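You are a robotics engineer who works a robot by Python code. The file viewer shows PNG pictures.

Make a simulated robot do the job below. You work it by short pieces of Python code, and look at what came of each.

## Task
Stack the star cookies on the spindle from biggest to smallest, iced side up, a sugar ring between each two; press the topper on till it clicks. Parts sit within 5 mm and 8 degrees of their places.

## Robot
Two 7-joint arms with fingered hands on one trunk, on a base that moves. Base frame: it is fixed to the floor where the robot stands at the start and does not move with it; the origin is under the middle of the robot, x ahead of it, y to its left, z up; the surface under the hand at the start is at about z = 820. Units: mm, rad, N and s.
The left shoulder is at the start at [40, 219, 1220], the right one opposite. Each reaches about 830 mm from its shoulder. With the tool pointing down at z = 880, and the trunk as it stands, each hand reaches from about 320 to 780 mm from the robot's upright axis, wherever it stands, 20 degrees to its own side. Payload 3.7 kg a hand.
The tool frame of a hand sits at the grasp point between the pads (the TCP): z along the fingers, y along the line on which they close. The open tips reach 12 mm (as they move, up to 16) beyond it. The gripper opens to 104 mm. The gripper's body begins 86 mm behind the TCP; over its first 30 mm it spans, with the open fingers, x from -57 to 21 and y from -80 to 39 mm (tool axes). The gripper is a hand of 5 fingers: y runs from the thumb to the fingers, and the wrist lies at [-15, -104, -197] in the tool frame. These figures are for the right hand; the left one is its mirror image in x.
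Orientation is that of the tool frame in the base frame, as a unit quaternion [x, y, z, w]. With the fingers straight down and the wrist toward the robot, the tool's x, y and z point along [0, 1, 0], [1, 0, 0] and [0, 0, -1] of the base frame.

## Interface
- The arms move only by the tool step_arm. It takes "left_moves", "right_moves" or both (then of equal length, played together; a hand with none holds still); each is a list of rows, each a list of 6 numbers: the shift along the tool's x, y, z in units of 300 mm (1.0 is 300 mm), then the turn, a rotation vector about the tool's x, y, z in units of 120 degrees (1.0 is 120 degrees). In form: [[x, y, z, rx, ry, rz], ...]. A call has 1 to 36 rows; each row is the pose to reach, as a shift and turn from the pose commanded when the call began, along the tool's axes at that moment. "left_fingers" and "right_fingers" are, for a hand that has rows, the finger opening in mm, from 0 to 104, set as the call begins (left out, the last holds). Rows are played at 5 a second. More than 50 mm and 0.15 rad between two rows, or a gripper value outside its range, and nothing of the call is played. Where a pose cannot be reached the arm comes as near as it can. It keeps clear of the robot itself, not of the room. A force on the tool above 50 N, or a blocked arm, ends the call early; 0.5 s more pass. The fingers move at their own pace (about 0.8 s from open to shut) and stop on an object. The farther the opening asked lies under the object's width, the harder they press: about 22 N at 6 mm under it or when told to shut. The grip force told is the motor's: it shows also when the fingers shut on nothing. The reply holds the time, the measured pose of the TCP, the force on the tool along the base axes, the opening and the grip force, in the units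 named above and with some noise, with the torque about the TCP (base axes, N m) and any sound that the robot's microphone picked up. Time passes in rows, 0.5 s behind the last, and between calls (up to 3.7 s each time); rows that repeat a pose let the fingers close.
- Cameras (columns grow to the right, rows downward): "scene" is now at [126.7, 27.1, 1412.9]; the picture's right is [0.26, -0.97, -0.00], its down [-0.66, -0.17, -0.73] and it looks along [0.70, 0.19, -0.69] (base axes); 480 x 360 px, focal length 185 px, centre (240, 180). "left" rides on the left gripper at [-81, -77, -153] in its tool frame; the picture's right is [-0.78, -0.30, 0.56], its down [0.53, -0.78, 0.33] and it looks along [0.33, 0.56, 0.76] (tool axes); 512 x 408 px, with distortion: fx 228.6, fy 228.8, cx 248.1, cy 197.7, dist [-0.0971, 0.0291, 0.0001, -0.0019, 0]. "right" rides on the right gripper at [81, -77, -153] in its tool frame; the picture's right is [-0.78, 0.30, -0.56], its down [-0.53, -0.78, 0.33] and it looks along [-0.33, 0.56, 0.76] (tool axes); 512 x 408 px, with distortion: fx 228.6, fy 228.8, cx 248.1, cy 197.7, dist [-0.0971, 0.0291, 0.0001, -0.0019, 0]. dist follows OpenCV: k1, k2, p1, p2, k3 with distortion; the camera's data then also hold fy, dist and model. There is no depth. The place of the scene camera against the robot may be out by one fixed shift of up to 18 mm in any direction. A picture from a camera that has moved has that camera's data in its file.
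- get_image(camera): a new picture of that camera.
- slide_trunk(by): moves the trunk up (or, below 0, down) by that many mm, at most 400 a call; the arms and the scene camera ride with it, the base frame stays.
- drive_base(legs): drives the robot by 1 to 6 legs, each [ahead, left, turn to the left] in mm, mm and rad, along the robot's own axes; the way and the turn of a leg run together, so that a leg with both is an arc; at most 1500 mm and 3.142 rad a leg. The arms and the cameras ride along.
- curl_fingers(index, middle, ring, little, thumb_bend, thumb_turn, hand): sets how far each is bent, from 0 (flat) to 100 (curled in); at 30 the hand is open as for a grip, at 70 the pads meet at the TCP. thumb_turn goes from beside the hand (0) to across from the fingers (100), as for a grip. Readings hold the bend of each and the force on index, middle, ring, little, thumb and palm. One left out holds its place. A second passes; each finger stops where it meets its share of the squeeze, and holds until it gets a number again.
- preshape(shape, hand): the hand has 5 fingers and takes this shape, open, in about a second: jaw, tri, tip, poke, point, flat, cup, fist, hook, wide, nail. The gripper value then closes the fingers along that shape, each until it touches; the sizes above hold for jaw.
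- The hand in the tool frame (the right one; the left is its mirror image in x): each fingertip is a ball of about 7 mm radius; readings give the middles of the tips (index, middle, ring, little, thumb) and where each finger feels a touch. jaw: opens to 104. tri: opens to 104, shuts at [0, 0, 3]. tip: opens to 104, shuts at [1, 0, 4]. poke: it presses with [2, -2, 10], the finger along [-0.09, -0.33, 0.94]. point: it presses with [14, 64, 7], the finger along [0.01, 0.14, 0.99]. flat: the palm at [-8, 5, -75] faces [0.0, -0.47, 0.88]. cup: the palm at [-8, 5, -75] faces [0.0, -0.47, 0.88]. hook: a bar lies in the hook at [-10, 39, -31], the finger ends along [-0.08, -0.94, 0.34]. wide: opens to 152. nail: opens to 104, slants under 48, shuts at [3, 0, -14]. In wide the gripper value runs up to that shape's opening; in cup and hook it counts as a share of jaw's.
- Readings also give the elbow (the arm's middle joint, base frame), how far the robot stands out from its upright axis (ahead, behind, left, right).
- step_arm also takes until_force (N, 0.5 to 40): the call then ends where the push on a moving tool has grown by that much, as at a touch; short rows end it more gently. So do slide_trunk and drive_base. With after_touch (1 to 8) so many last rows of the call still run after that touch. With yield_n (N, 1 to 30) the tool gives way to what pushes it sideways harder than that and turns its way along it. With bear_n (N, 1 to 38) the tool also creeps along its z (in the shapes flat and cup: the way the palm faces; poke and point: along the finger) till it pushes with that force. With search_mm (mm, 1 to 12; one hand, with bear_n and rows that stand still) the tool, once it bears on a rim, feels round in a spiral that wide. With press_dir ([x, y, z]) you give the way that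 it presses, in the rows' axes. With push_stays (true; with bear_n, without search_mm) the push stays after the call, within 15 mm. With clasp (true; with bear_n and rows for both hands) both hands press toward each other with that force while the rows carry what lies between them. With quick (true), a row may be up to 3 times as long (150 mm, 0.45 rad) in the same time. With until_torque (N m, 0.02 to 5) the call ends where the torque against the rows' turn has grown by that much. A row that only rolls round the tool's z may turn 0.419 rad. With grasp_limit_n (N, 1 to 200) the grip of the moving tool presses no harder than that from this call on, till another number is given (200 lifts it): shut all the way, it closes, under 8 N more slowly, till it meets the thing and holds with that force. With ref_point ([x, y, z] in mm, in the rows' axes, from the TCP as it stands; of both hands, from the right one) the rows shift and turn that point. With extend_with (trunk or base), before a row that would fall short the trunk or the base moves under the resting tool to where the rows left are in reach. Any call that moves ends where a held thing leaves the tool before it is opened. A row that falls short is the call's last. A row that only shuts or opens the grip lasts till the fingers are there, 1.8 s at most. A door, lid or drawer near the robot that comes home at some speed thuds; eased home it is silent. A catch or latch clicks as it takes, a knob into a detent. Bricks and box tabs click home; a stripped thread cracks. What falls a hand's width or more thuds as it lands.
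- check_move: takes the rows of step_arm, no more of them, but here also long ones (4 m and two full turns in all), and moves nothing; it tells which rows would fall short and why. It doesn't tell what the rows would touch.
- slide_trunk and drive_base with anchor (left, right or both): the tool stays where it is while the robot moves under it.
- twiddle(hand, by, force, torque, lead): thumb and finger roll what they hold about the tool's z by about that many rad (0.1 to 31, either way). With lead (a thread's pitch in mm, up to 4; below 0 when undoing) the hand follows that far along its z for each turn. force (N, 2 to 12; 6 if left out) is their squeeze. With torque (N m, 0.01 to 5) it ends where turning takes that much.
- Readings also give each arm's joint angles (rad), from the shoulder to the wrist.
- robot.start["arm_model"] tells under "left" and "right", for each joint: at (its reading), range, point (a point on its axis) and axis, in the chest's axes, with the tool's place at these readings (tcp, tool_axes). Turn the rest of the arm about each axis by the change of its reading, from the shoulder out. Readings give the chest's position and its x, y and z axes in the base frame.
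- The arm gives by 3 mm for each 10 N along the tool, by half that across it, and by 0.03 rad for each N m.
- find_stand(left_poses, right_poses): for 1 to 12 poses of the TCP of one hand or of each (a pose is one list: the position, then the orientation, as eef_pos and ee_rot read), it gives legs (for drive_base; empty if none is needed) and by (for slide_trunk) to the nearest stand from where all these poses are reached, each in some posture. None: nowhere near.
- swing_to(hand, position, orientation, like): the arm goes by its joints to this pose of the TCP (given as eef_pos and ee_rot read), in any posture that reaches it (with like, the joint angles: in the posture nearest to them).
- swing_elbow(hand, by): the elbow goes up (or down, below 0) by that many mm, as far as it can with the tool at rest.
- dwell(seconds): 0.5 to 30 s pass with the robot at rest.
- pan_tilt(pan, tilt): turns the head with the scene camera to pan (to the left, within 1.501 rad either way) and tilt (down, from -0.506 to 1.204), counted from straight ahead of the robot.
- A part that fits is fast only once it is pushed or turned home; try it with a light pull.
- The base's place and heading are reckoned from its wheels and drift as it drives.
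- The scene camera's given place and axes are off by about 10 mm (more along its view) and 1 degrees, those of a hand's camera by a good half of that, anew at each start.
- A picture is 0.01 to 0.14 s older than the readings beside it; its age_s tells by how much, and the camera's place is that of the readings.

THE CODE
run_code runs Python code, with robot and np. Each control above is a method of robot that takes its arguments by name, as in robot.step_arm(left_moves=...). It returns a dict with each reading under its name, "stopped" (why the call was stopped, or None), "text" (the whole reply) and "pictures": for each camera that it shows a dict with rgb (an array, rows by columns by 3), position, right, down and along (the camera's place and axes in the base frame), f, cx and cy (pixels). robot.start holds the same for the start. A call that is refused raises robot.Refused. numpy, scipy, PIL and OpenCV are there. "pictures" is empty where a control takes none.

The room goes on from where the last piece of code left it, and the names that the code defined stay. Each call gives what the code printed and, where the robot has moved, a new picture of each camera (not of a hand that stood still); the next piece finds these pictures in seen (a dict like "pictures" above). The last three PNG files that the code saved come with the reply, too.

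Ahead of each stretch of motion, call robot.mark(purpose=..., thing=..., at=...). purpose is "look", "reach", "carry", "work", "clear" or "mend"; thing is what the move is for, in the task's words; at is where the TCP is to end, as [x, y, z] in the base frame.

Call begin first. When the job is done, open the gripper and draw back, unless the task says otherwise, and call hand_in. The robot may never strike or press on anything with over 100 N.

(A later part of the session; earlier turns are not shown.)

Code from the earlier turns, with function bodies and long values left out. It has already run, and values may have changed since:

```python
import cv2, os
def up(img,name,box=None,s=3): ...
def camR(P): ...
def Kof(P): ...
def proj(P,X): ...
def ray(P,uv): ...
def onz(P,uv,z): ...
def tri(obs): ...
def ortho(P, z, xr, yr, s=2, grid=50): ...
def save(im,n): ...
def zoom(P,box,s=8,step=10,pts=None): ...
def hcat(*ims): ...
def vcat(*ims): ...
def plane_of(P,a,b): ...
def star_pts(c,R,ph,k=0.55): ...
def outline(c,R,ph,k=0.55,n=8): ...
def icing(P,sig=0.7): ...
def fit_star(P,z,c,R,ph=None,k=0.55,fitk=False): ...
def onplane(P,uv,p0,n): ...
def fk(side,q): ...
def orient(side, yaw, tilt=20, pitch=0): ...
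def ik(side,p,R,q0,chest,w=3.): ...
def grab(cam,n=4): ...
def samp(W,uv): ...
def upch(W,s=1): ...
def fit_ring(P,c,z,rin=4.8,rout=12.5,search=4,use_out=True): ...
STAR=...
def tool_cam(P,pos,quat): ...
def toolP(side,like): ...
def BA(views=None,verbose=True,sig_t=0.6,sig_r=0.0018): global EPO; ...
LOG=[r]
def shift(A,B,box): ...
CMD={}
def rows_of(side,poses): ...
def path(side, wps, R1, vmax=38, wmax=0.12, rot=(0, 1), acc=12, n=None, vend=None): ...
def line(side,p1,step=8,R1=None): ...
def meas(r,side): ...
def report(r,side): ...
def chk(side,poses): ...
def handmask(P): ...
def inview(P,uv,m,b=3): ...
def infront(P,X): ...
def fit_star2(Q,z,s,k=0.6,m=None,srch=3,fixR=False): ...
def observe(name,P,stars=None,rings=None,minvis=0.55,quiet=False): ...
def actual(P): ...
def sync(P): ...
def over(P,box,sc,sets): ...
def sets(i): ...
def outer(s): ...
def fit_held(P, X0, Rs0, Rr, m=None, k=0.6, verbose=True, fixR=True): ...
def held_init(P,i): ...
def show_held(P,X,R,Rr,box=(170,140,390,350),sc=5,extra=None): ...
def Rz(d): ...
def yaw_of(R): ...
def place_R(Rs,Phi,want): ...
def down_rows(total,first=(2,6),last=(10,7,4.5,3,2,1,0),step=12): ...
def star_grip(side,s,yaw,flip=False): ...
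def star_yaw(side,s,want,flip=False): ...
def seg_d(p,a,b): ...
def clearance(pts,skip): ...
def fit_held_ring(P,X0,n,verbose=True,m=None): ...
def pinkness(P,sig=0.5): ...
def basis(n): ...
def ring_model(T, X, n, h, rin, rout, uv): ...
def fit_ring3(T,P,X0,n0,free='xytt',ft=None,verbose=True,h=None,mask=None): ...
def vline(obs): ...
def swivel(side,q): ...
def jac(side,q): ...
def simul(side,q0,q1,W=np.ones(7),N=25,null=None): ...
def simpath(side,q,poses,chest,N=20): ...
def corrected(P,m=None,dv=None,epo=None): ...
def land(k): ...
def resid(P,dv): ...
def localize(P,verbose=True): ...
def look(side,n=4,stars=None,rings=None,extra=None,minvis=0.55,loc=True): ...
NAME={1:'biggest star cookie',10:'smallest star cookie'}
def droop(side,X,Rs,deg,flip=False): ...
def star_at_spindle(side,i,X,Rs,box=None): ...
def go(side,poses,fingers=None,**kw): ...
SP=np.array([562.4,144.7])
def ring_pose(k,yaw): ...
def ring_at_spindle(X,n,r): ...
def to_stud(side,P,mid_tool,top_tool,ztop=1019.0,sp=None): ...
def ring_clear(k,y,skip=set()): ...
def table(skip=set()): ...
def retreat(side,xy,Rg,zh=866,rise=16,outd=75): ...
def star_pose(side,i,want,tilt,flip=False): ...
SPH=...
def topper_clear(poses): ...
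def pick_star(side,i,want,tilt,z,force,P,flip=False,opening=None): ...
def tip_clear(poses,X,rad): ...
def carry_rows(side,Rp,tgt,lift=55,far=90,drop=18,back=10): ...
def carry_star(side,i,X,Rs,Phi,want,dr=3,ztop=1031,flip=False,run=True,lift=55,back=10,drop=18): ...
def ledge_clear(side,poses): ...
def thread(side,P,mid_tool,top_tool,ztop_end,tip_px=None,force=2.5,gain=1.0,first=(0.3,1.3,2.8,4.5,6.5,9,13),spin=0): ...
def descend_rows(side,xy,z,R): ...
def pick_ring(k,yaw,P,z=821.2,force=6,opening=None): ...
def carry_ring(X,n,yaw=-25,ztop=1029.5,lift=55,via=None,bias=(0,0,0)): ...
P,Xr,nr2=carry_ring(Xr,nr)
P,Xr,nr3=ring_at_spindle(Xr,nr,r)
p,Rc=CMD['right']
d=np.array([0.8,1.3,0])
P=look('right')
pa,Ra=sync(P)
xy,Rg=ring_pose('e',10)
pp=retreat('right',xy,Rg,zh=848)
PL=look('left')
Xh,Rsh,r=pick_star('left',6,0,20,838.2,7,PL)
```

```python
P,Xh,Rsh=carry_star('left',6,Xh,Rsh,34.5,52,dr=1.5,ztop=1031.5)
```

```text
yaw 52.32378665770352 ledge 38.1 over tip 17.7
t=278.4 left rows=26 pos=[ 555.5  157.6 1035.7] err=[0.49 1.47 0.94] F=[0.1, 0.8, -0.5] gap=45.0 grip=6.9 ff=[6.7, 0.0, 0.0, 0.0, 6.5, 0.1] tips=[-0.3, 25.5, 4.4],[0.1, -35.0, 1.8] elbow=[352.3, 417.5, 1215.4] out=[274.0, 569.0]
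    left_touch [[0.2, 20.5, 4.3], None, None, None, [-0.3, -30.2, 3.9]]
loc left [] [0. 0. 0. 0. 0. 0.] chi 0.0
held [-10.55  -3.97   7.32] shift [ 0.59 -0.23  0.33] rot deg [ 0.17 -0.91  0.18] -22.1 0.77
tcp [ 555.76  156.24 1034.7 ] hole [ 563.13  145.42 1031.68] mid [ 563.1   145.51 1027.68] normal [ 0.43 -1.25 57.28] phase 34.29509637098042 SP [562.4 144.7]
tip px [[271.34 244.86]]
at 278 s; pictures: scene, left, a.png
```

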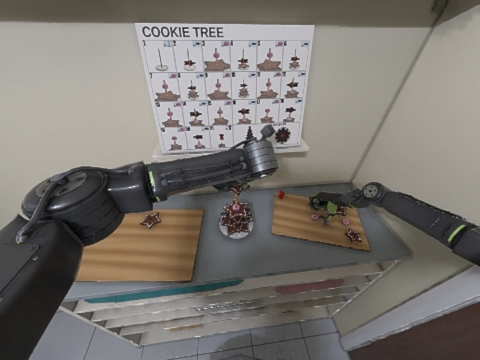

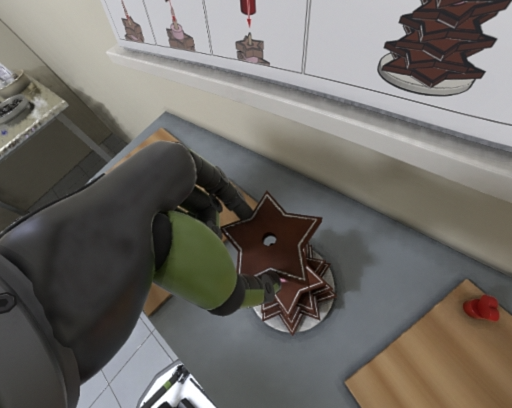

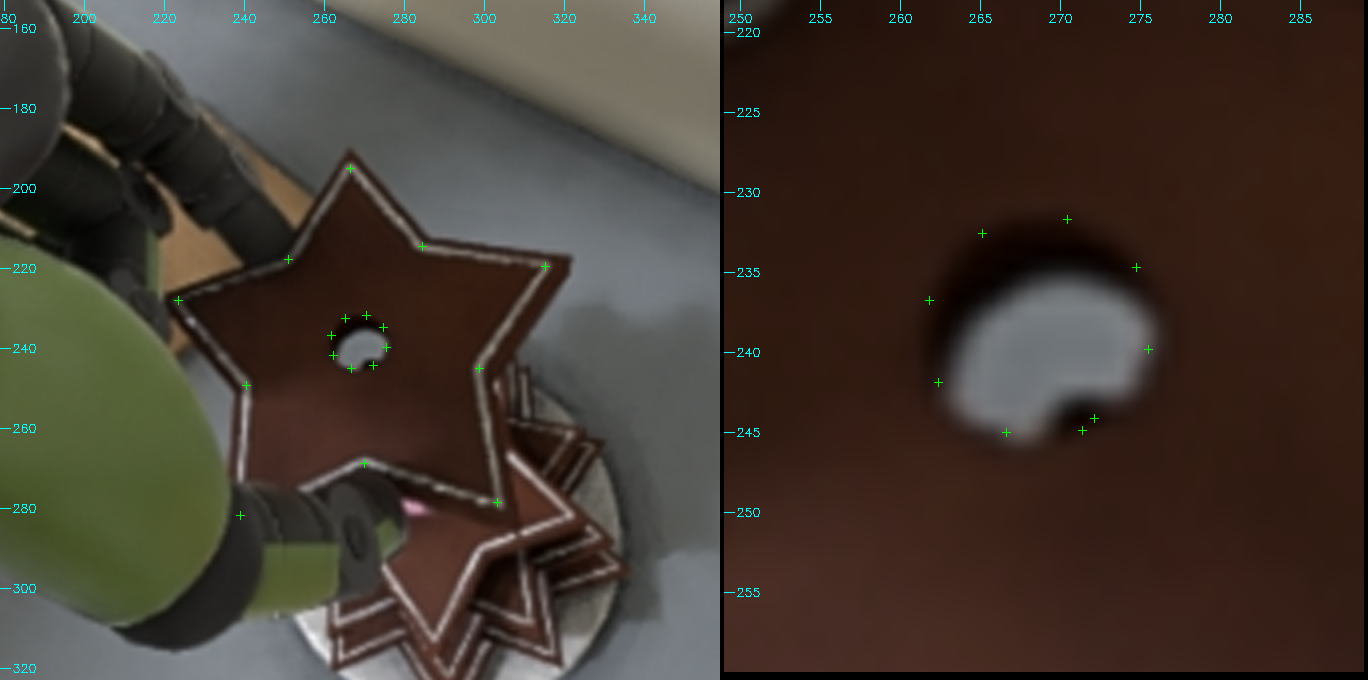

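```python
r,P=thread('left',P,Xh-4*Rsh[:,2],Xh,931,tip_px=(271.5,244.4),gain=0.85,first=(0.5,3,6.5,10,13,15.5,17.5,19.5,23))
Xh,Rsh=fit_held(P,Xh,Rsh,STAR[6][2]*1.004,k=0.595); pa,Ra=actual(P); print(pa+Ra@Xh,Ra@Rsh[:,2]*57.3)
```

```text
sync left [ 0.75  0.12 -0.06] [ 7.3   0.29 -6.81]
spindle [562.79 144.79] correction [-0.26 -0.61] top z 1031.678340675462
t=284.9 left rows=21 pos=[552.9 155.9 937. ] err=[-2.6   0.27  2.98] F=[0.8, -0.1, 0.9] gap=44.6 grip=7.3 ff=[7.3, 0.1, 0.1, 0.1, 7.0, 0.0] tips=[-0.3, 25.5, 4.4],[-1.2, -35.0, 2.8] elbow=[348.3, 412.3, 1155.8] out=[275.0, 569.0]
    left_touch [[0.5, 21.4, 3.8], None, None, None, [-0.9, -29.1, 3.1]]
   STOP stopped in row 21 (left hand): the force on the tool changed by as much as was asked; the 
loc left [] [0. 0. 0. 0. 0. 0.] chi 0.0
sync left [ 2.02  0.61 -1.9 ] [ 6.76 -0.96 -4.74]
top now [562.32 145.71 932.09]
held [-11.    -3.7    6.99] shift [-0.08 -0.4   0.47] rot deg [-0.59  1.11  0.74] -21.8 0.76
[562.73 145.74 932.57] [-0.53 -0.32 57.3 ]
at 285 s; pictures: scene, left
```

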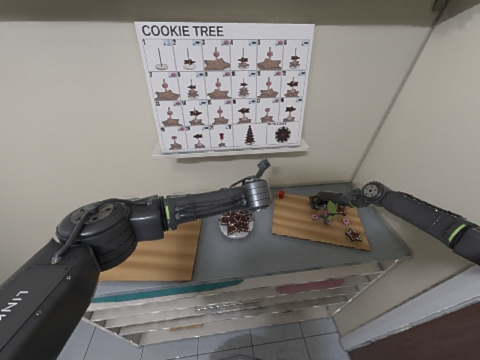

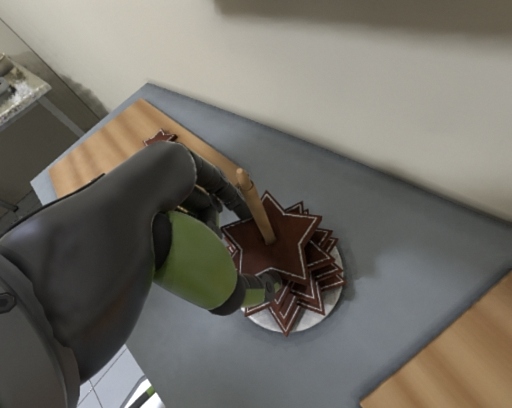

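```python
for t in (12,15,20):
    R_=orient('left',16.5,t); print(t,ledge_clear('left',[(np.array([*SP,1035+8.])+R_@[9.5,3.5,0],R_)]))
xy,Rg,g=star_pose('left',7,50,15); print(xy,g,yaw_of(Rg))
robot.mark(purpose='clear',thing=NAME[6],at=[*xy,866])
pp=retreat('left',xy,Rg); lc=ledge_clear('left',pp); print(lc); chk('left',pp)
assert lc>10
r=go('left',pp,fingers=56)
Xr,nr,r=pick_ring('e',10,look('right'),z=821.0)
```

```text
12 7.1
15 8.4
20 10.8
[634.39 472.58] 45.32587040898056 51.817855153557865
16.3
19 every row is in reach
left fingertips at the last pose, as now bent (base frame): [[650.0, 491.0, 864.0], [613.0, 485.0, 922.0], [598.0, 493.0, 924.0], [587.0, 501.0, 927.0], [613.0, 444.0, 865.0]]
t=289.6 left rows=19 pos=[632.8 472.4 866.9] err=[-1.59 -0.18  0.9 ] F=[0.7, 0.5, 0.8] gap=56.0 grip=0.1 ff=[0.1, 0.1, 0.0, 0.1, 0.0, 0.0] tips=[-0.3, 34.6, 4.3],[0.2, -36.0, 3.3] elbow=[307.9, 617.3, 1148.5] out=[446.0, 567.0]
loc right [('ring', 'h')] [-0.15  0.41 -0.3   0.13 -0.03 -0.11] chi 0.3
sync right [-0.02 -0.53  1.4 ] [ 1.38  7.1  -0.31]
ring seen [ 0.06 -0.01] -79
t=291.2 right rows=7 pos=[ 521.9 -159.5  822.1] err=[-0.32 -0.13  1.1 ] F=[0.1, 0.2, 0.9] gap=34.7 grip=0.0 ff=[0.1, 0.0, 0.2, 0.0, 0.6, 0.0] tips=[1.9, 24.1, -13.8],[2.3, -25.5, -15.3] elbow=[152.4, -247.1, 1106.3] out=[446.0, 562.0]
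    right_touch [None, None, None, None, [-3.0, -27.7, -7.2]]
t=293.3 right rows=4 pos=[ 521.6 -159.6  821.8] err=[-0.62 -0.23  0.8 ] F=[0.2, 0.2, -0.1] gap=17.6 grip=2.7 ff=[3.8, 0.0, 0.1, 0.0, 3.7, 0.1] tips=[2.9, 14.6, -13.4],[2.5, -19.2, -14.9] elbow=[152.4, -247.1, 1106.3] out=[446.0, 562.0]
    right_touch [[4.1, 9.9, -13.5], None, None, None, [2.3, -13.0, -15.0]]
loc right [] [0. 0. 0. 0. 0. 0.] chi 0.0
ring [  2.39  -0.58 -14.65] shift [ 0.34 -1.2 ] tilt [2.32 6.75] h,rin,rout [ 8.   5.  12.1] rms 0.101
tcp [ 521.1  -159.44  821.91]
at 293 s; pictures: scene, right, left, a.png
```

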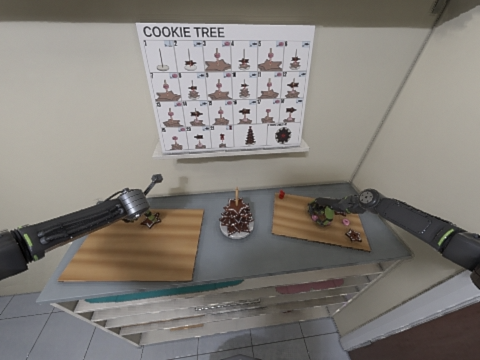

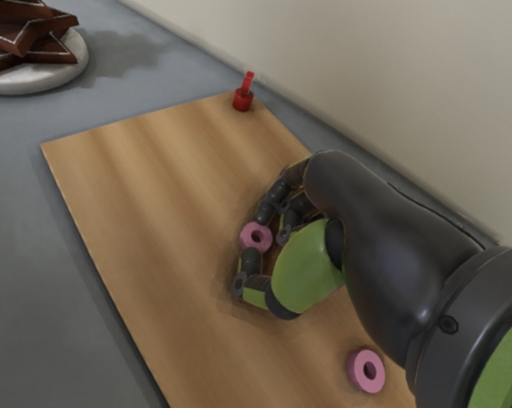

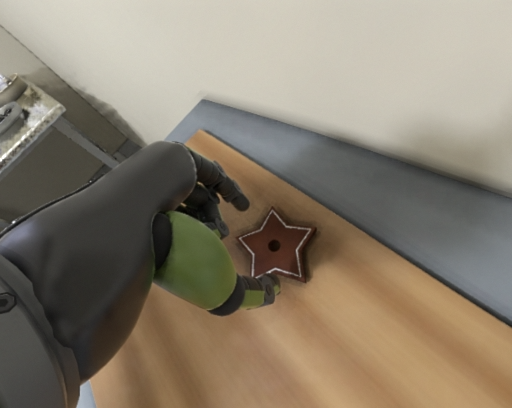

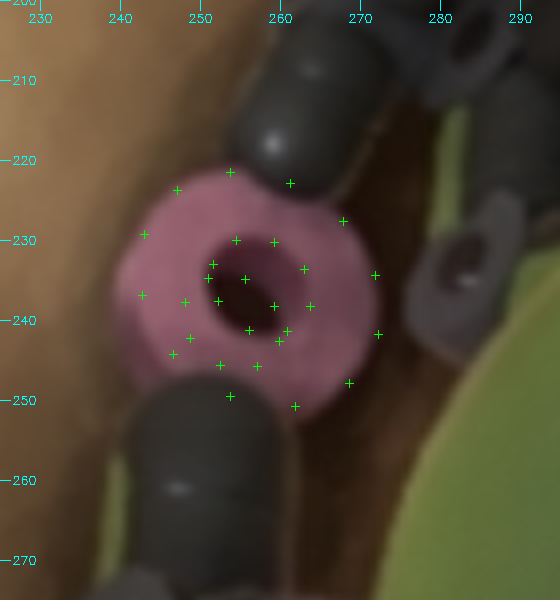

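```python
TOP=934.5
P,Xr,nr2=carry_ring(Xr,nr,bias=(-0.7,0,0))
```

```text
ledge 16.8 topper 102
t=298.3 right rows=19 pos=[ 563.   145.1 1014.9] err=[-0.51 -1.81 -0.02] F=[0.4, -0.2, -0.2] gap=16.9 grip=6.1 ff=[7.4, 0.1, 0.1, 0.1, 7.4, 0.0] tips=[2.9, 14.6, -13.4],[3.2, -17.9, -15.0] elbow=[298.5, -139.2, 1124.1] out=[448.0, 450.0]
    right_touch [[2.5, 11.2, -11.1], None, None, None, [1.9, -12.1, -12.9]]
loc right [] [0. 0. 0. 0. 0. 0.] chi 0.0
ring [  3.38  -0.55 -14.29] shift [-1.05  0.03] tilt [-0.32  5.47] h,rin,rout [ 8.   5.  12.1] rms 0.059
tcp [ 563.98  145.03 1013.85] top [ 562.77  143.72 1028.43] mid [ 562.4   143.85 1024.45] SP [562.4 144.7] tip px [[251.85 239.91]] mid px [[254.84 237.4 ]]
at 298 s; pictures: scene, right, a.png
```

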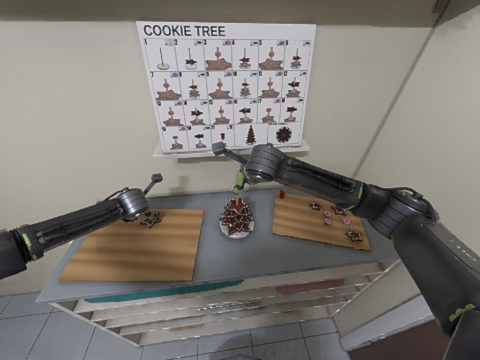

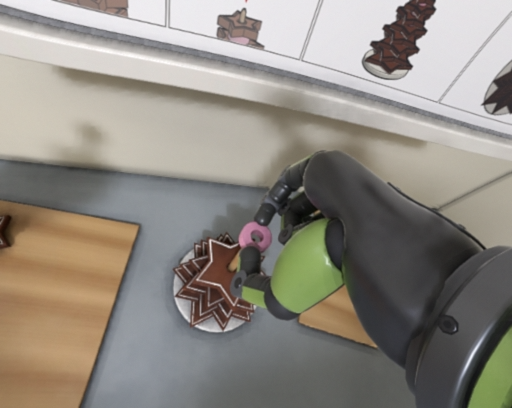

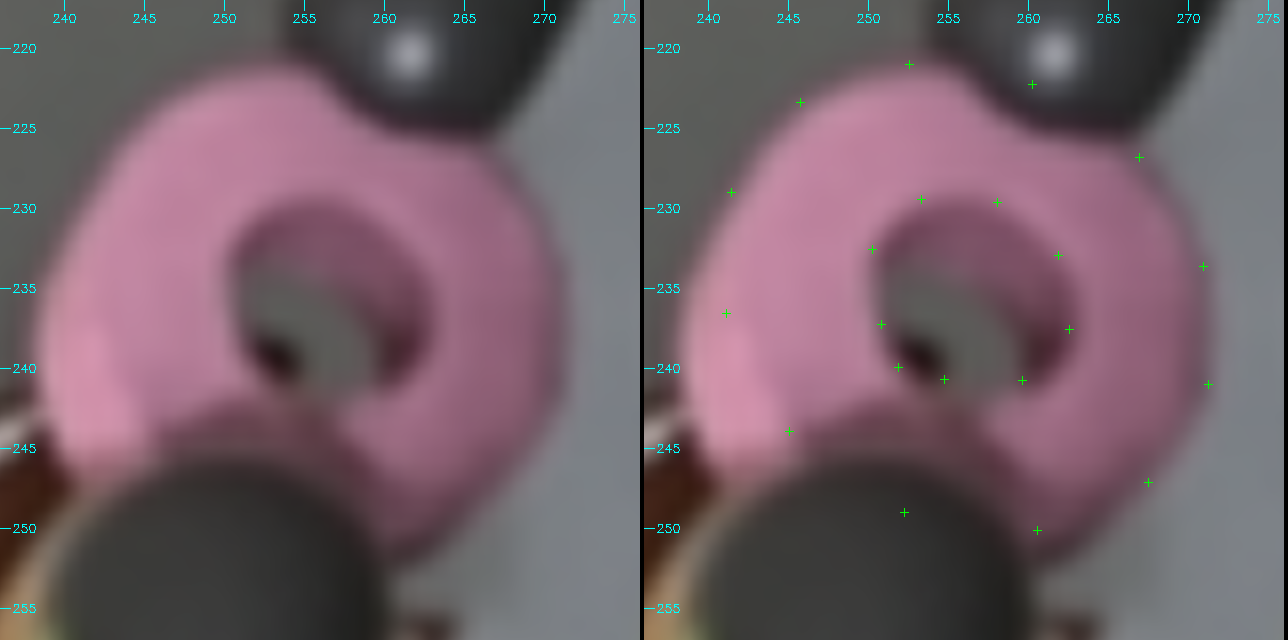

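```python
r,P=thread('right',P,Xr-4*nr2,Xr,939.5,tip_px=(253.0,239.3),gain=0.8,first=(0.7,3,6,9,11.5,13,14.5,16,18,21))
```

```text
sync right [ 0.48 -1.87 -1.07] [ 3.91  8.98 -2.64]
spindle [562.87 143.69] correction [ 0.37 -0.13] top z 1028.4347364986588
t=304.0 right rows=21 pos=[562.3 147.  927.6] err=[-2.05  2.1   2.69] F=[-0.3, -0.2, 1.0] gap=18.7 grip=2.8 ff=[4.4, 0.0, 0.0, 0.0, 4.3, 0.1] tips=[3.4, 15.0, -13.3],[2.1, -19.6, -15.0] elbow=[279.4, -134.0, 1086.7] out=[448.0, 448.0]
    right_touch [[2.5, 10.8, -12.4], None, None, None, [2.6, -13.1, -14.0]]
loc right [] [0. 0. 0. 0. 0. 0.] chi 0.0
sync right [0.8  1.78 1.68] [ 3.82  6.62 -3.15]
top now [563.91 145.37 941.18]
at 304 s; pictures: scene, right
```

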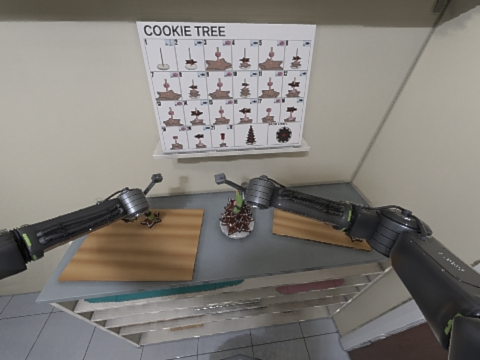

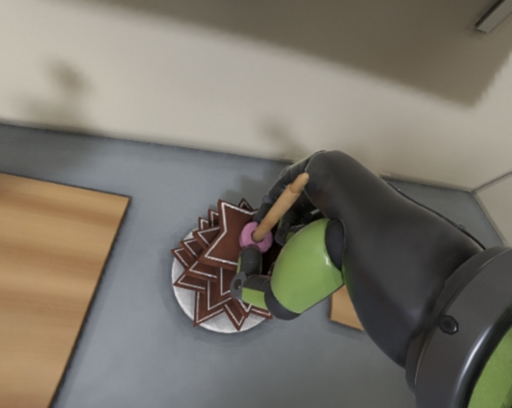

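```python
RT=17
xy,Rg=ring_pose('f',26); print(ring_clear('f',26))
robot.mark(purpose='clear',thing='sugar ring',at=[*xy,848])
pp=retreat('right',xy,Rg,zh=848); print(ledge_clear('right',pp),topper_clear(pp)); chk('right',pp)
r=go('right',pp,fingers=35)
PL=look('left')
Xh,Rsh,r=pick_star('left',7,50,15,838.2,7,PL)
```

```text
11.552386950968213
66.3 105.51464019960322
28 every row is in reach
right fingertips at the last pose, as now bent (base frame): [[504.0, -192.0, 862.0], [498.0, -221.0, 897.0], [503.0, -238.0, 899.0], [508.0, -249.0, 901.0], [474.0, -207.0, 863.0]]
t=311.1 right rows=28 pos=[ 490.  -198.5  848.2] err=[-2.54 -1.16  0.2 ] F=[0.6, -0.2, -0.8] gap=34.5 grip=0.1 ff=[0.1, 0.0, 0.1, 0.0, 0.0, 0.0] tips=[2.3, 24.6, -13.9],[2.7, -25.3, -14.3] elbow=[153.7, -260.8, 1127.2] out=[447.0, 614.0]
loc left [('star', 7)] [-0.92  0.01  0.11  0.02  0.1  -0.06] chi 0.35
sync left [-1.02 -0.93  1.68] [-1.32 -3.26  1.27]
t=312.5 left rows=7 pos=[634.8 473.6 840.4] err=[0.41 1.02 2.2 ] F=[-0.9, -0.1, 1.4] gap=55.8 grip=0.1 ff=[0.0, 0.0, 0.1, 0.0, 2.3, 0.0] tips=[-0.3, 34.6, 4.3],[0.2, -36.0, 3.3] elbow=[307.7, 609.8, 1137.9] out=[439.0, 614.0]
    left_touch [None, None, None, None, [6.1, -39.4, 11.7]]
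t=314.6 left rows=5 pos=[634.6 473.6 840.2] err=[0.21 1.02 2.  ] F=[0.8, -0.7, 2.3] gap=39.9 grip=6.7 ff=[6.0, 0.0, 0.0, 0.0, 8.5, 0.0] tips=[0.1, 24.4, 5.1],[-0.5, -31.0, 3.0] elbow=[308.6, 610.4, 1137.3] out=[438.0, 614.0]
    left_touch [[-0.7, 20.5, 3.7], None, None, None, [-0.2, -27.6, 5.5]]
loc left [] [0. 0. 0. 0. 0. 0.] chi 0.0
held [-9.49 -2.25  6.05] shift [ 1.29  0.6  -0.1 ] rot deg [ 0.49 -0.48  0.46] -26.7 0.85
tcp [635.16 474.1  840.3 ]
at 315 s; pictures: scene, right, left, a.png
```

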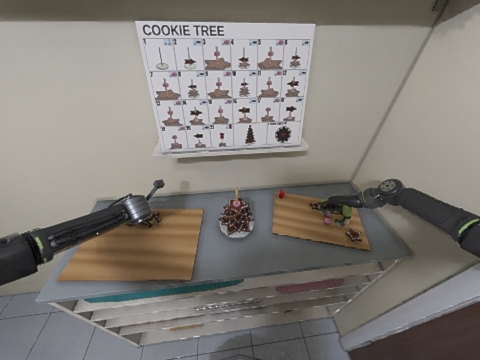

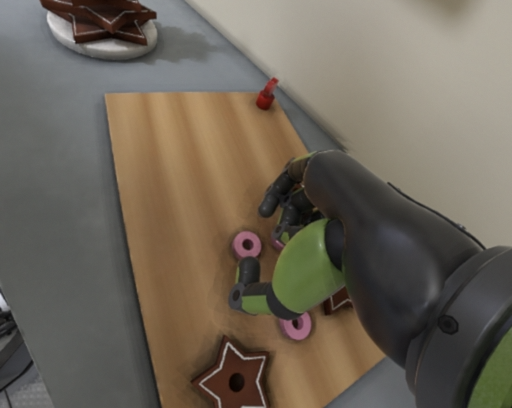

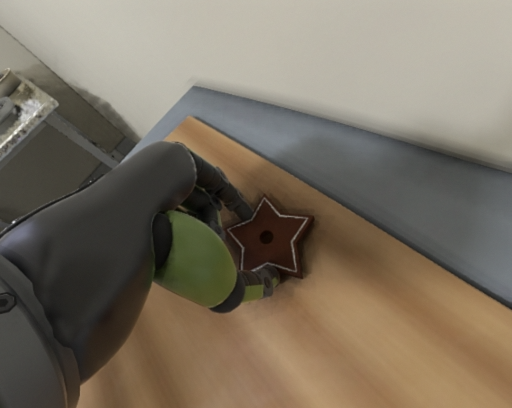

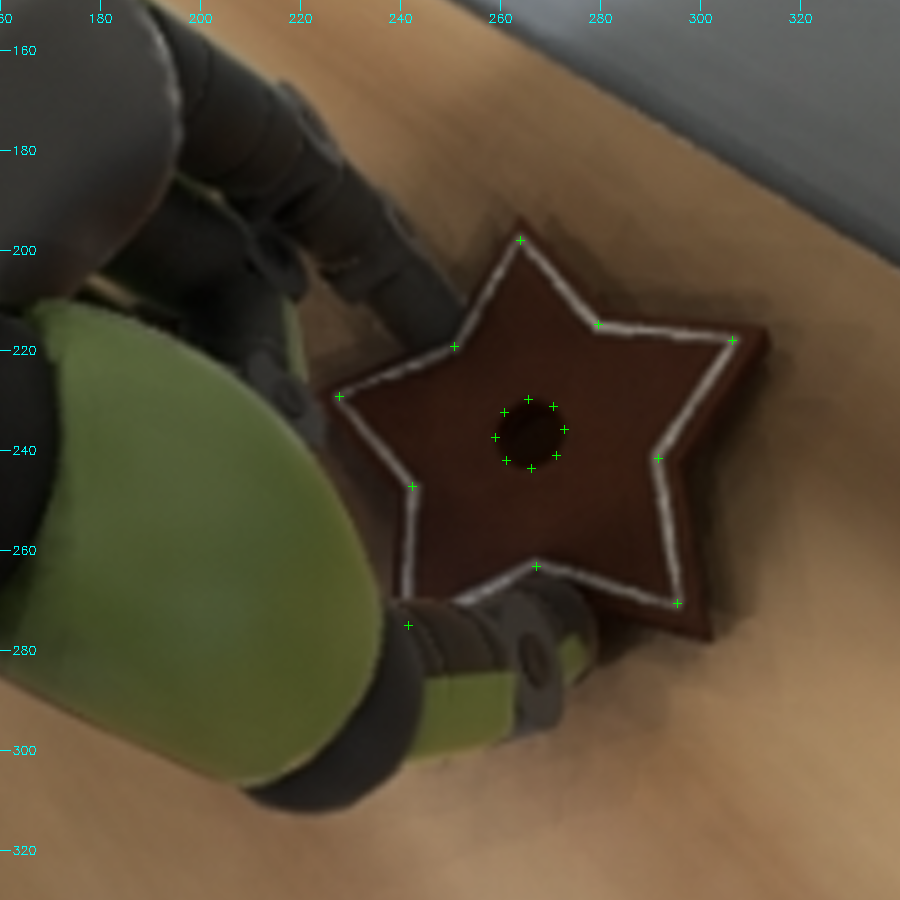

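```python
P,Xh,Rsh=carry_star('left',7,Xh,Rsh,71,17,dr=1.0,ztop=1030.5,back=30,drop=9,lift=40)
```

```text
yaw 16.52639261446509 ledge 11.2 over tip 8.2
t=318.9 left rows=20 pos=[ 562.6  156.4 1031.2] err=[ 1.1   0.68 -2.58] F=[1.0, -0.6, -0.1] gap=39.5 grip=3.2 ff=[3.4, 0.1, 0.0, 0.1, 3.3, 0.1] tips=[-0.2, 25.0, 4.2],[0.1, -31.3, 2.8] elbow=[359.0, 480.7, 1218.9] out=[289.0, 613.0]
    left_touch [[-1.5, 20.0, 3.8], None, None, None, [-0.8, -25.7, 4.0]]
loc left [] [0. 0. 0. 0. 0. 0.] chi 0.0
held [-9.08 -2.11  7.12] shift [ 0.09  0.13 -0.97] rot deg [1.54 0.47 0.06] -30.4 0.84
tcp [ 563.02  156.18 1032.19] hole [ 563.99  145.32 1027.85] mid [ 563.97  145.45 1023.86] normal [ 0.38 -1.94 57.27] phase 70.99835927117202 SP [562.4 144.7]
tip px [[269.75 242.29]]
at 319 s; pictures: scene, left, a.png
```

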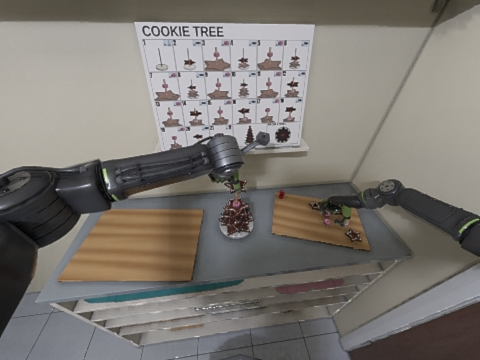

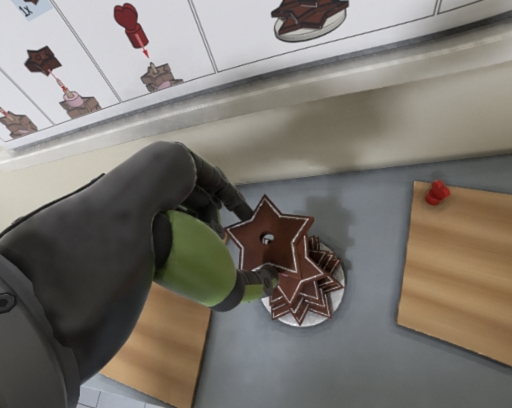

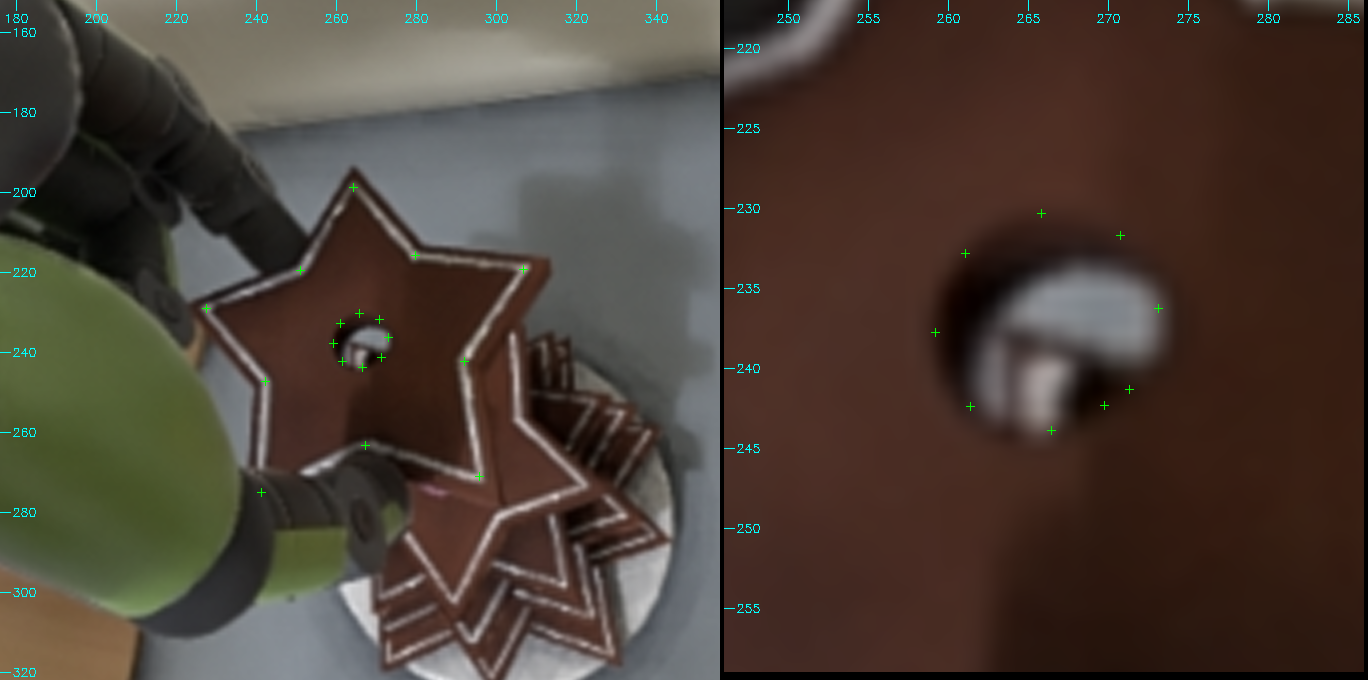

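```python
r,P=thread('left',P,Xh-4*Rsh[:,2],Xh,948,tip_px=(269.2,241.6),gain=0.85,first=(0.5,3,6,9,11,12.5,14,16,19))
Xh,Rsh=fit_held(P,Xh,Rsh,STAR[7][2]*1.004,k=0.595); pa,Ra=actual(P); print(pa+Ra@Xh,Ra@Rsh[:,2]*57.3)
```

```text
sync left [ 1.51  0.46 -1.6 ] [ 6.9 -1.  -1.3]
spindle [563.04 145.11] correction [-0.79 -0.3 ] top z 1027.854897824999
t=324.2 left rows=20 pos=[560.1 155.4 955.1] err=[-2.12 -0.48  2.77] F=[-1.3, 0.8, 1.7] gap=39.6 grip=2.6 ff=[3.6, 0.0, 0.1, 0.0, 4.0, 0.0] tips=[-0.2, 25.0, 4.2],[0.1, -31.3, 2.8] elbow=[356.7, 475.6, 1181.2] out=[290.0, 614.0]
    left_touch [[-0.5, 20.0, 3.4], None, None, None, [-0.5, -25.1, 4.2]]
loc left [] [0. 0. 0. 0. 0. 0.] chi 0.0
sync left [-0.46 -1.21  0.9 ] [ 2.63 -0.78 -1.06]
top now [562.74 143.79 948.95]
held [-9.57 -2.34  5.9 ] shift [-0.18 -0.15  1.31] rot deg [-2.29  0.06 -0.04] -26.8 0.84
[562.57 143.61 950.25] [ 0.49  0.59 57.29]
at 324 s; pictures: scene, left
```

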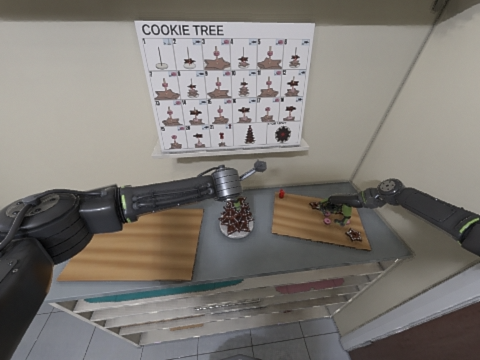

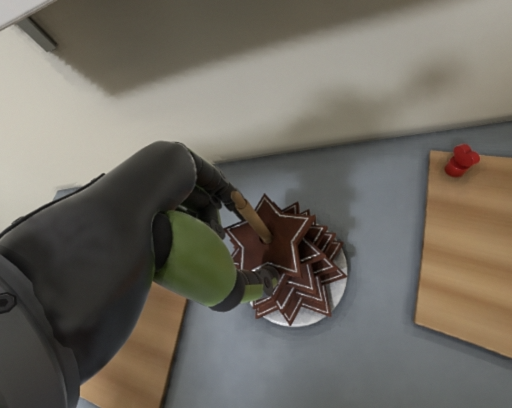

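```python
PL=look('left',4); sync(PL)
T=corrected(toolP('left',PL))
def viewfrom(p,R,pts):
    return proj(T,(np.array(pts)-p)@R), p+R@T['position']
SL=SPH.copy(); SL[:,0]*=-1
for (xy,z,yaw,tilt,pitch) in [((520,310),950,-30,0,30),((530,300),950,-25,0,30),((520,300),940,-30,5,25),((510,300),930,-30,0,20),((540,310),960,-35,0,35),((520,290),950,-20,0,30)]:
    R=orient('left',yaw,tilt,pitch); p=np.array([*xy,z],float)
    uv,c=viewfrom(p,R,[[*SP,1019],[*SP,1060],[*SP,840]])
    X=p+SL[:,:3]@R.T
    print(xy,z,yaw,tilt,pitch,'uv',uv.round().tolist(),'cam',c.round(),'dist',np.linalg.norm(c-[*SP,1019]).round(),'axis clr',(np.linalg.norm(X[:,:2]-SP,axis=1)-SL[:,3]).min().round(),'ledge',ledge_clear('left',[(p,R)]))
save(PL['rgb'],'a.png')
print(SPH)
```

```text
loc left [] [0. 0. 0. 0. 0. 0.] chi 0.0
sync left [0. 0. 0.] [ 2.63 -0.78 -1.06]
(520, 310) 950 -30 0 30 uv [[307.0, 51.0], [282.0, 10.0], [382.0, 182.0]] cam [ 367.  314. 1040.] dist 259.0 axis clr 141.0 ledge 116.7
(530, 300) 950 -25 0 30 uv [[318.0, 45.0], [291.0, -1.0], [395.0, 189.0]] cam [ 377.  290. 1040.] dist 237.0 axis clr 132.0 ledge 111.1
(520, 300) 940 -30 5 25 uv [[296.0, 45.0], [273.0, -1.0], [360.0, 181.0]] cam [ 379.  312. 1047.] dist 250.0 axis clr 131.0 ledge 113.7
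(510, 300) 930 -30 0 20 uv [[272.0, 20.0], [242.0, -30.0], [352.0, 158.0]] cam [ 372.  295. 1042.] dist 243.0 axis clr 127.0 ledge 123.0
(540, 310) 960 -35 0 35 uv [[319.0, 69.0], [295.0, 31.0], [394.0, 199.0]] cam [ 382.  331. 1038.] dist 260.0 axis clr 141.0 ledge 97.3
(520, 290) 950 -20 0 30 uv [[314.0, 49.0], [286.0, 2.0], [394.0, 194.0]] cam [ 369.  267. 1040.] dist 230.0 axis clr 125.0 ledge 118.9
[[   3.   52.  -35.    9.]
 [   6.   30.  -82.   11.]
 [   5.   43.  -58.    9.]
 [ -11.   30.  -82.   11.]
 [ -28.   30.  -82.   11.]
 [ -46.   27.  -85.   11.]
 [  -9.   28.  -34.    9.]
 [ -25.   26.  -42.    9.]
 [ -38.   22.  -50.    9.]
 [  -3.    0. -105.   24.]
 [ -34.    0. -105.   24.]
 [ -15.  -50. -135.   42.]
 [ -15. -104. -197.   62.]
 [  81.  -77. -153.   36.]]
at 324 s; pictures: a.png
```

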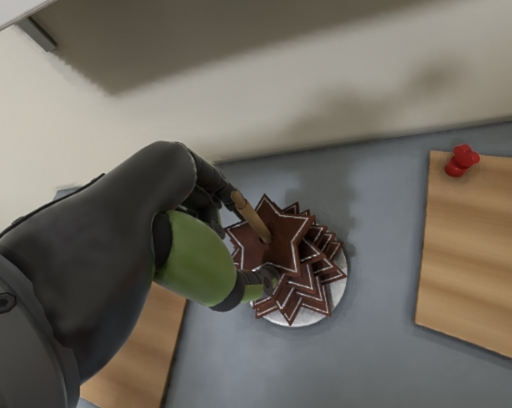

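```python
for (xy,z,yaw,tilt,pitch) in [((570,285),985,-25,0,42),((580,280),980,-25,0,40),((570,280),990,-20,0,45),((585,275),975,-30,0,40),((590,275),980,-20,0,40),((560,280),975,-25,0,38)]:
    R=orient('left',yaw,tilt,pitch); p=np.array([*xy,z],float)
    uv,c=viewfrom(p,R,[[*SP,1019],[*SP,1060],[*SP,840]])
    X=p+SL[:,:3]@R.T
    print(xy,z,yaw,tilt,pitch,'uv',uv.round().tolist(),'cam',c.round(),'dist',np.linalg.norm(c-[*SP,1019]).round(),'axis clr',(np.linalg.norm(X[:,:2]-SP,axis=1)-SL[:,3]).min().round(),'ledge',ledge_clear('left',[(p,R)]))
    # distance to the right hand at its place pose
    best=1e9
    for yr in (-20,-25,-40):
      for zr in (950,1000,1030,1060):
        XR=np.array([*SP,zr])+SPH[:,:3]@orient('right',yr,17,0.5).T
        best=min(best,(np.linalg.norm(X[:,None]-XR[None],axis=2)-SL[:,3][:,None]-SPH[:,3][None]).min())
    print('   to right hand',round(best))
print(LOG[-1]['left_elbow'],LOG[-1].keys())
```

```text
(570, 285) 985 -25 0 42 uv [[363.0, 93.0], [335.0, 47.0], [452.0, 254.0]] cam [ 403.  282. 1045.] dist 212.0 axis clr 124.0 ledge 64.4
   to right hand 45
(580, 280) 980 -25 0 40 uv [[364.0, 84.0], [334.0, 34.0], [453.0, 253.0]] cam [ 415.  276. 1045.] dist 199.0 axis clr 120.0 ledge 62.4
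   to right hand 45
(570, 280) 990 -20 0 45 uv [[372.0, 100.0], [342.0, 53.0], [469.0, 273.0]] cam [ 401.  264. 1042.] dist 202.0 axis clr 121.0 ledge 61.2
   to right hand 37
(585, 275) 975 -30 0 40 uv [[352.0, 84.0], [321.0, 35.0], [442.0, 249.0]] cam [ 420.  286. 1040.] dist 201.0 axis clr 115.0 ledge 60.2
   to right hand 48
(590, 275) 980 -20 0 40 uv [[378.0, 80.0], [344.0, 22.0], [473.0, 268.0]] cam [ 426.  257. 1045.] dist 179.0 axis clr 120.0 ledge 58.1
   to right hand 32
(560, 280) 975 -25 0 38 uv [[343.0, 85.0], [315.0, 39.0], [428.0, 239.0]] cam [ 397.  275. 1045.] dist 212.0 axis clr 116.0 ledge 76.7
   to right hand 43
[356.7, 475.6, 1181.2] dict_keys(['stopped', 'text', 'time', 'left_eef_pos', 'left_ee_rot', 'left_contact_force', 'left_ft_torque', 'left_finger_gap', 'left_grip_force', 'left_shape', 'left_bend', 'left_finger forces', 'left_fingertips', 'left_touch', 'left_joint angles', 'left_elbow', 'right_eef_pos', 'right_ee_rot', 'right_contact_force', 'right_ft_torque', 'right_finger_gap', 'right_grip_force', 'right_shape', 'right_bend', 'right_finger forces', 'right_fingertips', 'right_joint angles', 'right_elbow', "left joints allow a turn about the tool's z of", 'trunk travel left (down, up)', 'robot x, y, heading', 'stands out', 'chest position', 'chest axes', 'head pan, tilt', 'pictures'])
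at 324 s; pictures: none, as the robot has not moved
```

```python
p,Rc=CMD['left']; Rpark=orient('left',-32,0,40); epark=np.array([568,302,978.])
out=Rz(yaw_of(Rc))@np.array([0,1.,0])
pp0=[(p+[0,0,.6],Rc),(p+[0,0,1.8],Rc)]
CMD['left']=(p+[0,0,1.8],Rc)
pp=path('left',[p+[0,0,18],p+[0,0,22]+22*out,p+[0,0,26]+85*out,epark],Rpark,rot=(0.25,1),acc=12,vmax=42)
CMD['left']=(p,Rc); ppL=pp0+pp
S2=np.vstack([SL,[[0,-33,2,8],[-6,33,3,7],[0,-45,-25,11]]])
for q,R in ppL:
    X=q+S2[:,:3]@R.T; d=np.c_[X[:,:2]-SP,np.maximum(X[:,2]-1019,0)]
    print(q.round(),round(yaw_of(R)),(np.linalg.norm(d,axis=1)-S2[:,3]-4).min().round(),ledge_clear('left',[(q,R)]))
chk('left',ppL)
print(viewfrom(epark,Rpark,[[*SP,1019],[*SP,1060],[*SP,840]]))
```

```text
[562. 155. 954.] 17 20.0 58.4
[562. 155. 955.] 17 20.0 57.7
[562. 155. 956.] 17 20.0 57.2
[562. 155. 957.] 17 20.0 56.6
[562. 155. 958.] 17 20.0 55.8
[562. 155. 960.] 17 20.0 54.8
[562. 155. 963.] 17 20.0 53.6
[561. 156. 966.] 17 21.0 52.3
[561. 159. 969.] 17 22.0 51.3
[559. 163. 972.] 17 23.0 51.2
[558. 168. 974.] 17 27.0 51.4
[556. 175. 975.] 17 31.0 52.3
[554. 182. 975.] 17 36.0 53.6
[551. 190. 976.] 16 42.0 55.4
[549. 199. 977.] 14 49.0 57.9
[546. 208. 977.] 12 55.0 61.6
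[545. 218. 978.] 8 62.0 65.6
[545. 228. 978.] 4 69.0 69.8
[546. 238. 978.] -1 76.0 71.0
[548. 247. 978.] -7 82.0 72.4
[550. 256. 978.] -12 89.0 74.2
[553. 264. 978.] -17 95.0 74.2
[555. 271. 978.] -21 101.0 74.1
[558. 278. 978.] -25 106.0 74.1
[560. 283. 978.] -27 111.0 74.0
[562. 288. 978.] -29 115.0 73.9
[563. 292. 978.] -31 119.0 73.6
[565. 295. 978.] -31 122.0 73.2
[566. 297. 978.] -32 124.0 72.9
[567. 299. 978.] -32 126.0 72.7
[567. 300. 978.] -32 127.0 72.4
[568. 301. 978.] -32 128.0 72.3
[568. 302. 978.] -32 129.0 72.1
33 every row is in reach
left fingertips at the last pose, as now bent (base frame): [[585.0, 292.0, 992.0], [539.0, 330.0, 1019.0], [543.0, 348.0, 1021.0], [544.0, 359.0, 1025.0], [548.0, 315.0, 956.0]]
(array([[354.68,  80.94],
       [329.23,  39.22],
       [435.26, 228.1 ]]), array([ 403.67,  318.34, 1043.21]))
at 324 s; pictures: scene
```

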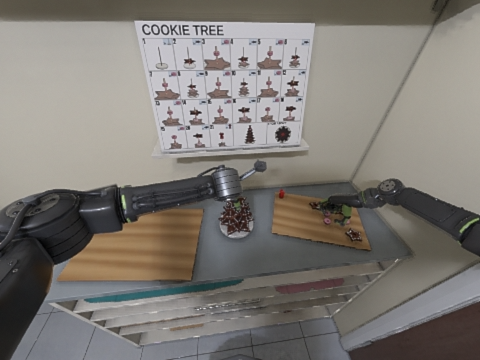

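```python
CMD['left']=(p+[0,0,1.8],Rc)
pp=path('left',[p+[0,0,18],p+[0,0,22]+22*out,p+[0,0,26]+85*out,epark],Rpark,rot=(0.16,1),acc=12,vmax=42,wmax=0.142)
CMD['left']=(p,Rc); ppL=pp0+pp
robot.mark(purpose='clear',thing=NAME[7],at=list(epark))
r=go('left',ppL,fingers=52)
PL=look('left',6,loc=False); PR=look('right',4)
save(cv2.resize(PL['rgb'],None,fx=2,fy=2,interpolation=cv2.INTER_CUBIC),'a.png')
```

```text
t=330.4 left rows=26 pos=[566.3 303.6 981.8] err=[-1.7  1.6  3.8] F=[0.3, 1.1, -0.4] gap=52.1 grip=0.1 ff=[0.1, 0.0, 0.0, 0.0, 0.1, 0.0] tips=[-0.2, 32.4, 3.8],[0.6, -34.3, 3.9] elbow=[274.2, 669.6, 1169.7] out=[500.0, 614.0]
loc right [('star', 9)] [-0.73 -0.48 -0.03 -0.03  0.21  1.91] chi 1.83
at 330 s; pictures: scene, left, a.png
```

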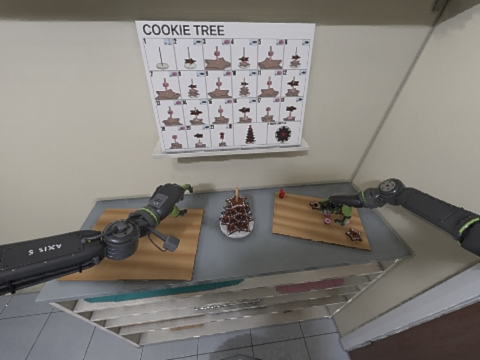

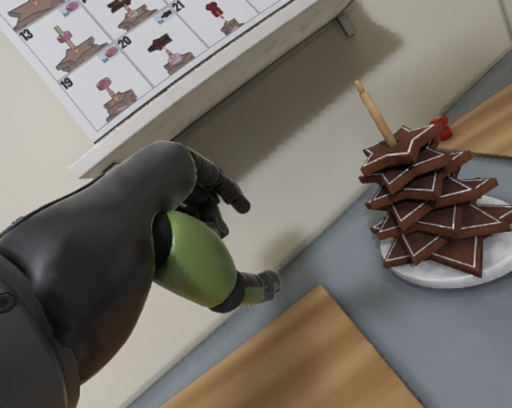

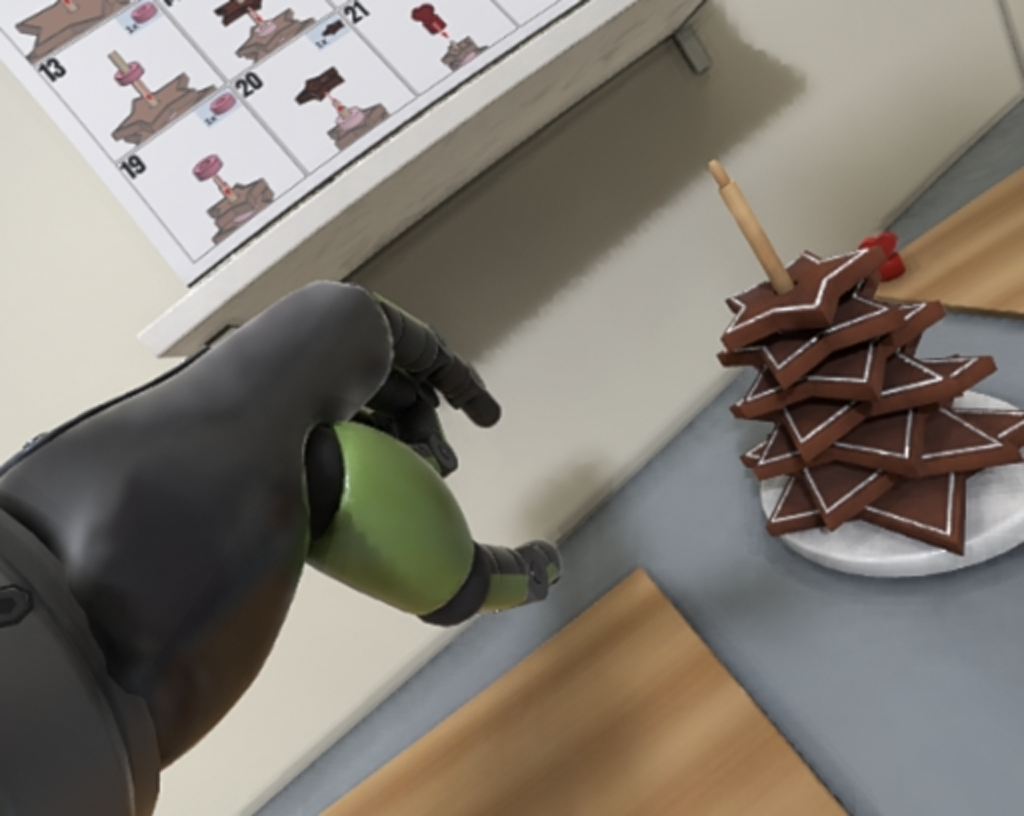

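```python
PLside=PL
TOP=951
Xr,nr,r=pick_ring('f',26,PR,z=820.8)
```

```text
sync right [-2.45  0.24 -0.25] [2.52 5.81 5.22]
ring seen [-1.06  0.88] -82
t=332.1 right rows=7 pos=[ 490.2 -198.2  821.9] err=[-1.27 -1.74  1.1 ] F=[-0.3, 0.3, 1.7] gap=34.5 grip=0.1 ff=[0.0, 0.0, 0.0, 0.0, 1.5, 0.0] tips=[2.3, 24.6, -13.9],[2.7, -25.3, -14.3] elbow=[159.6, -252.0, 1114.7] out=[500.0, 614.0]
    right_touch [None, None, None, None, [-1.6, -28.6, -7.7]]
t=333.9 right rows=4 pos=[ 490.3 -197.7  821.6] err=[-1.17 -1.24  0.8 ] F=[-0.5, 0.3, 1.2] gap=18.6 grip=2.9 ff=[2.8, 0.0, 0.0, 0.0, 2.9, 0.1] tips=[3.1, 14.6, -14.5],[3.9, -19.0, -15.5] elbow=[159.6, -252.0, 1114.7] out=[500.0, 613.0]
    right_touch [[1.3, 10.5, -11.4], None, None, None, [3.3, -12.9, -13.4]]
loc right [('star', 9)] [-0.98  0.83 -1.12  0.24  0.06  2.1 ] chi 2.41
ring [  2.44  -0.99 -15.52] shift [ 0.4  -0.53] tilt [4.08 7.4 ] h,rin,rout [ 8.   5.  12.1] rms 0.094
tcp [ 491.33 -196.17  820.96]
at 334 s; pictures: scene, right, a.png
```

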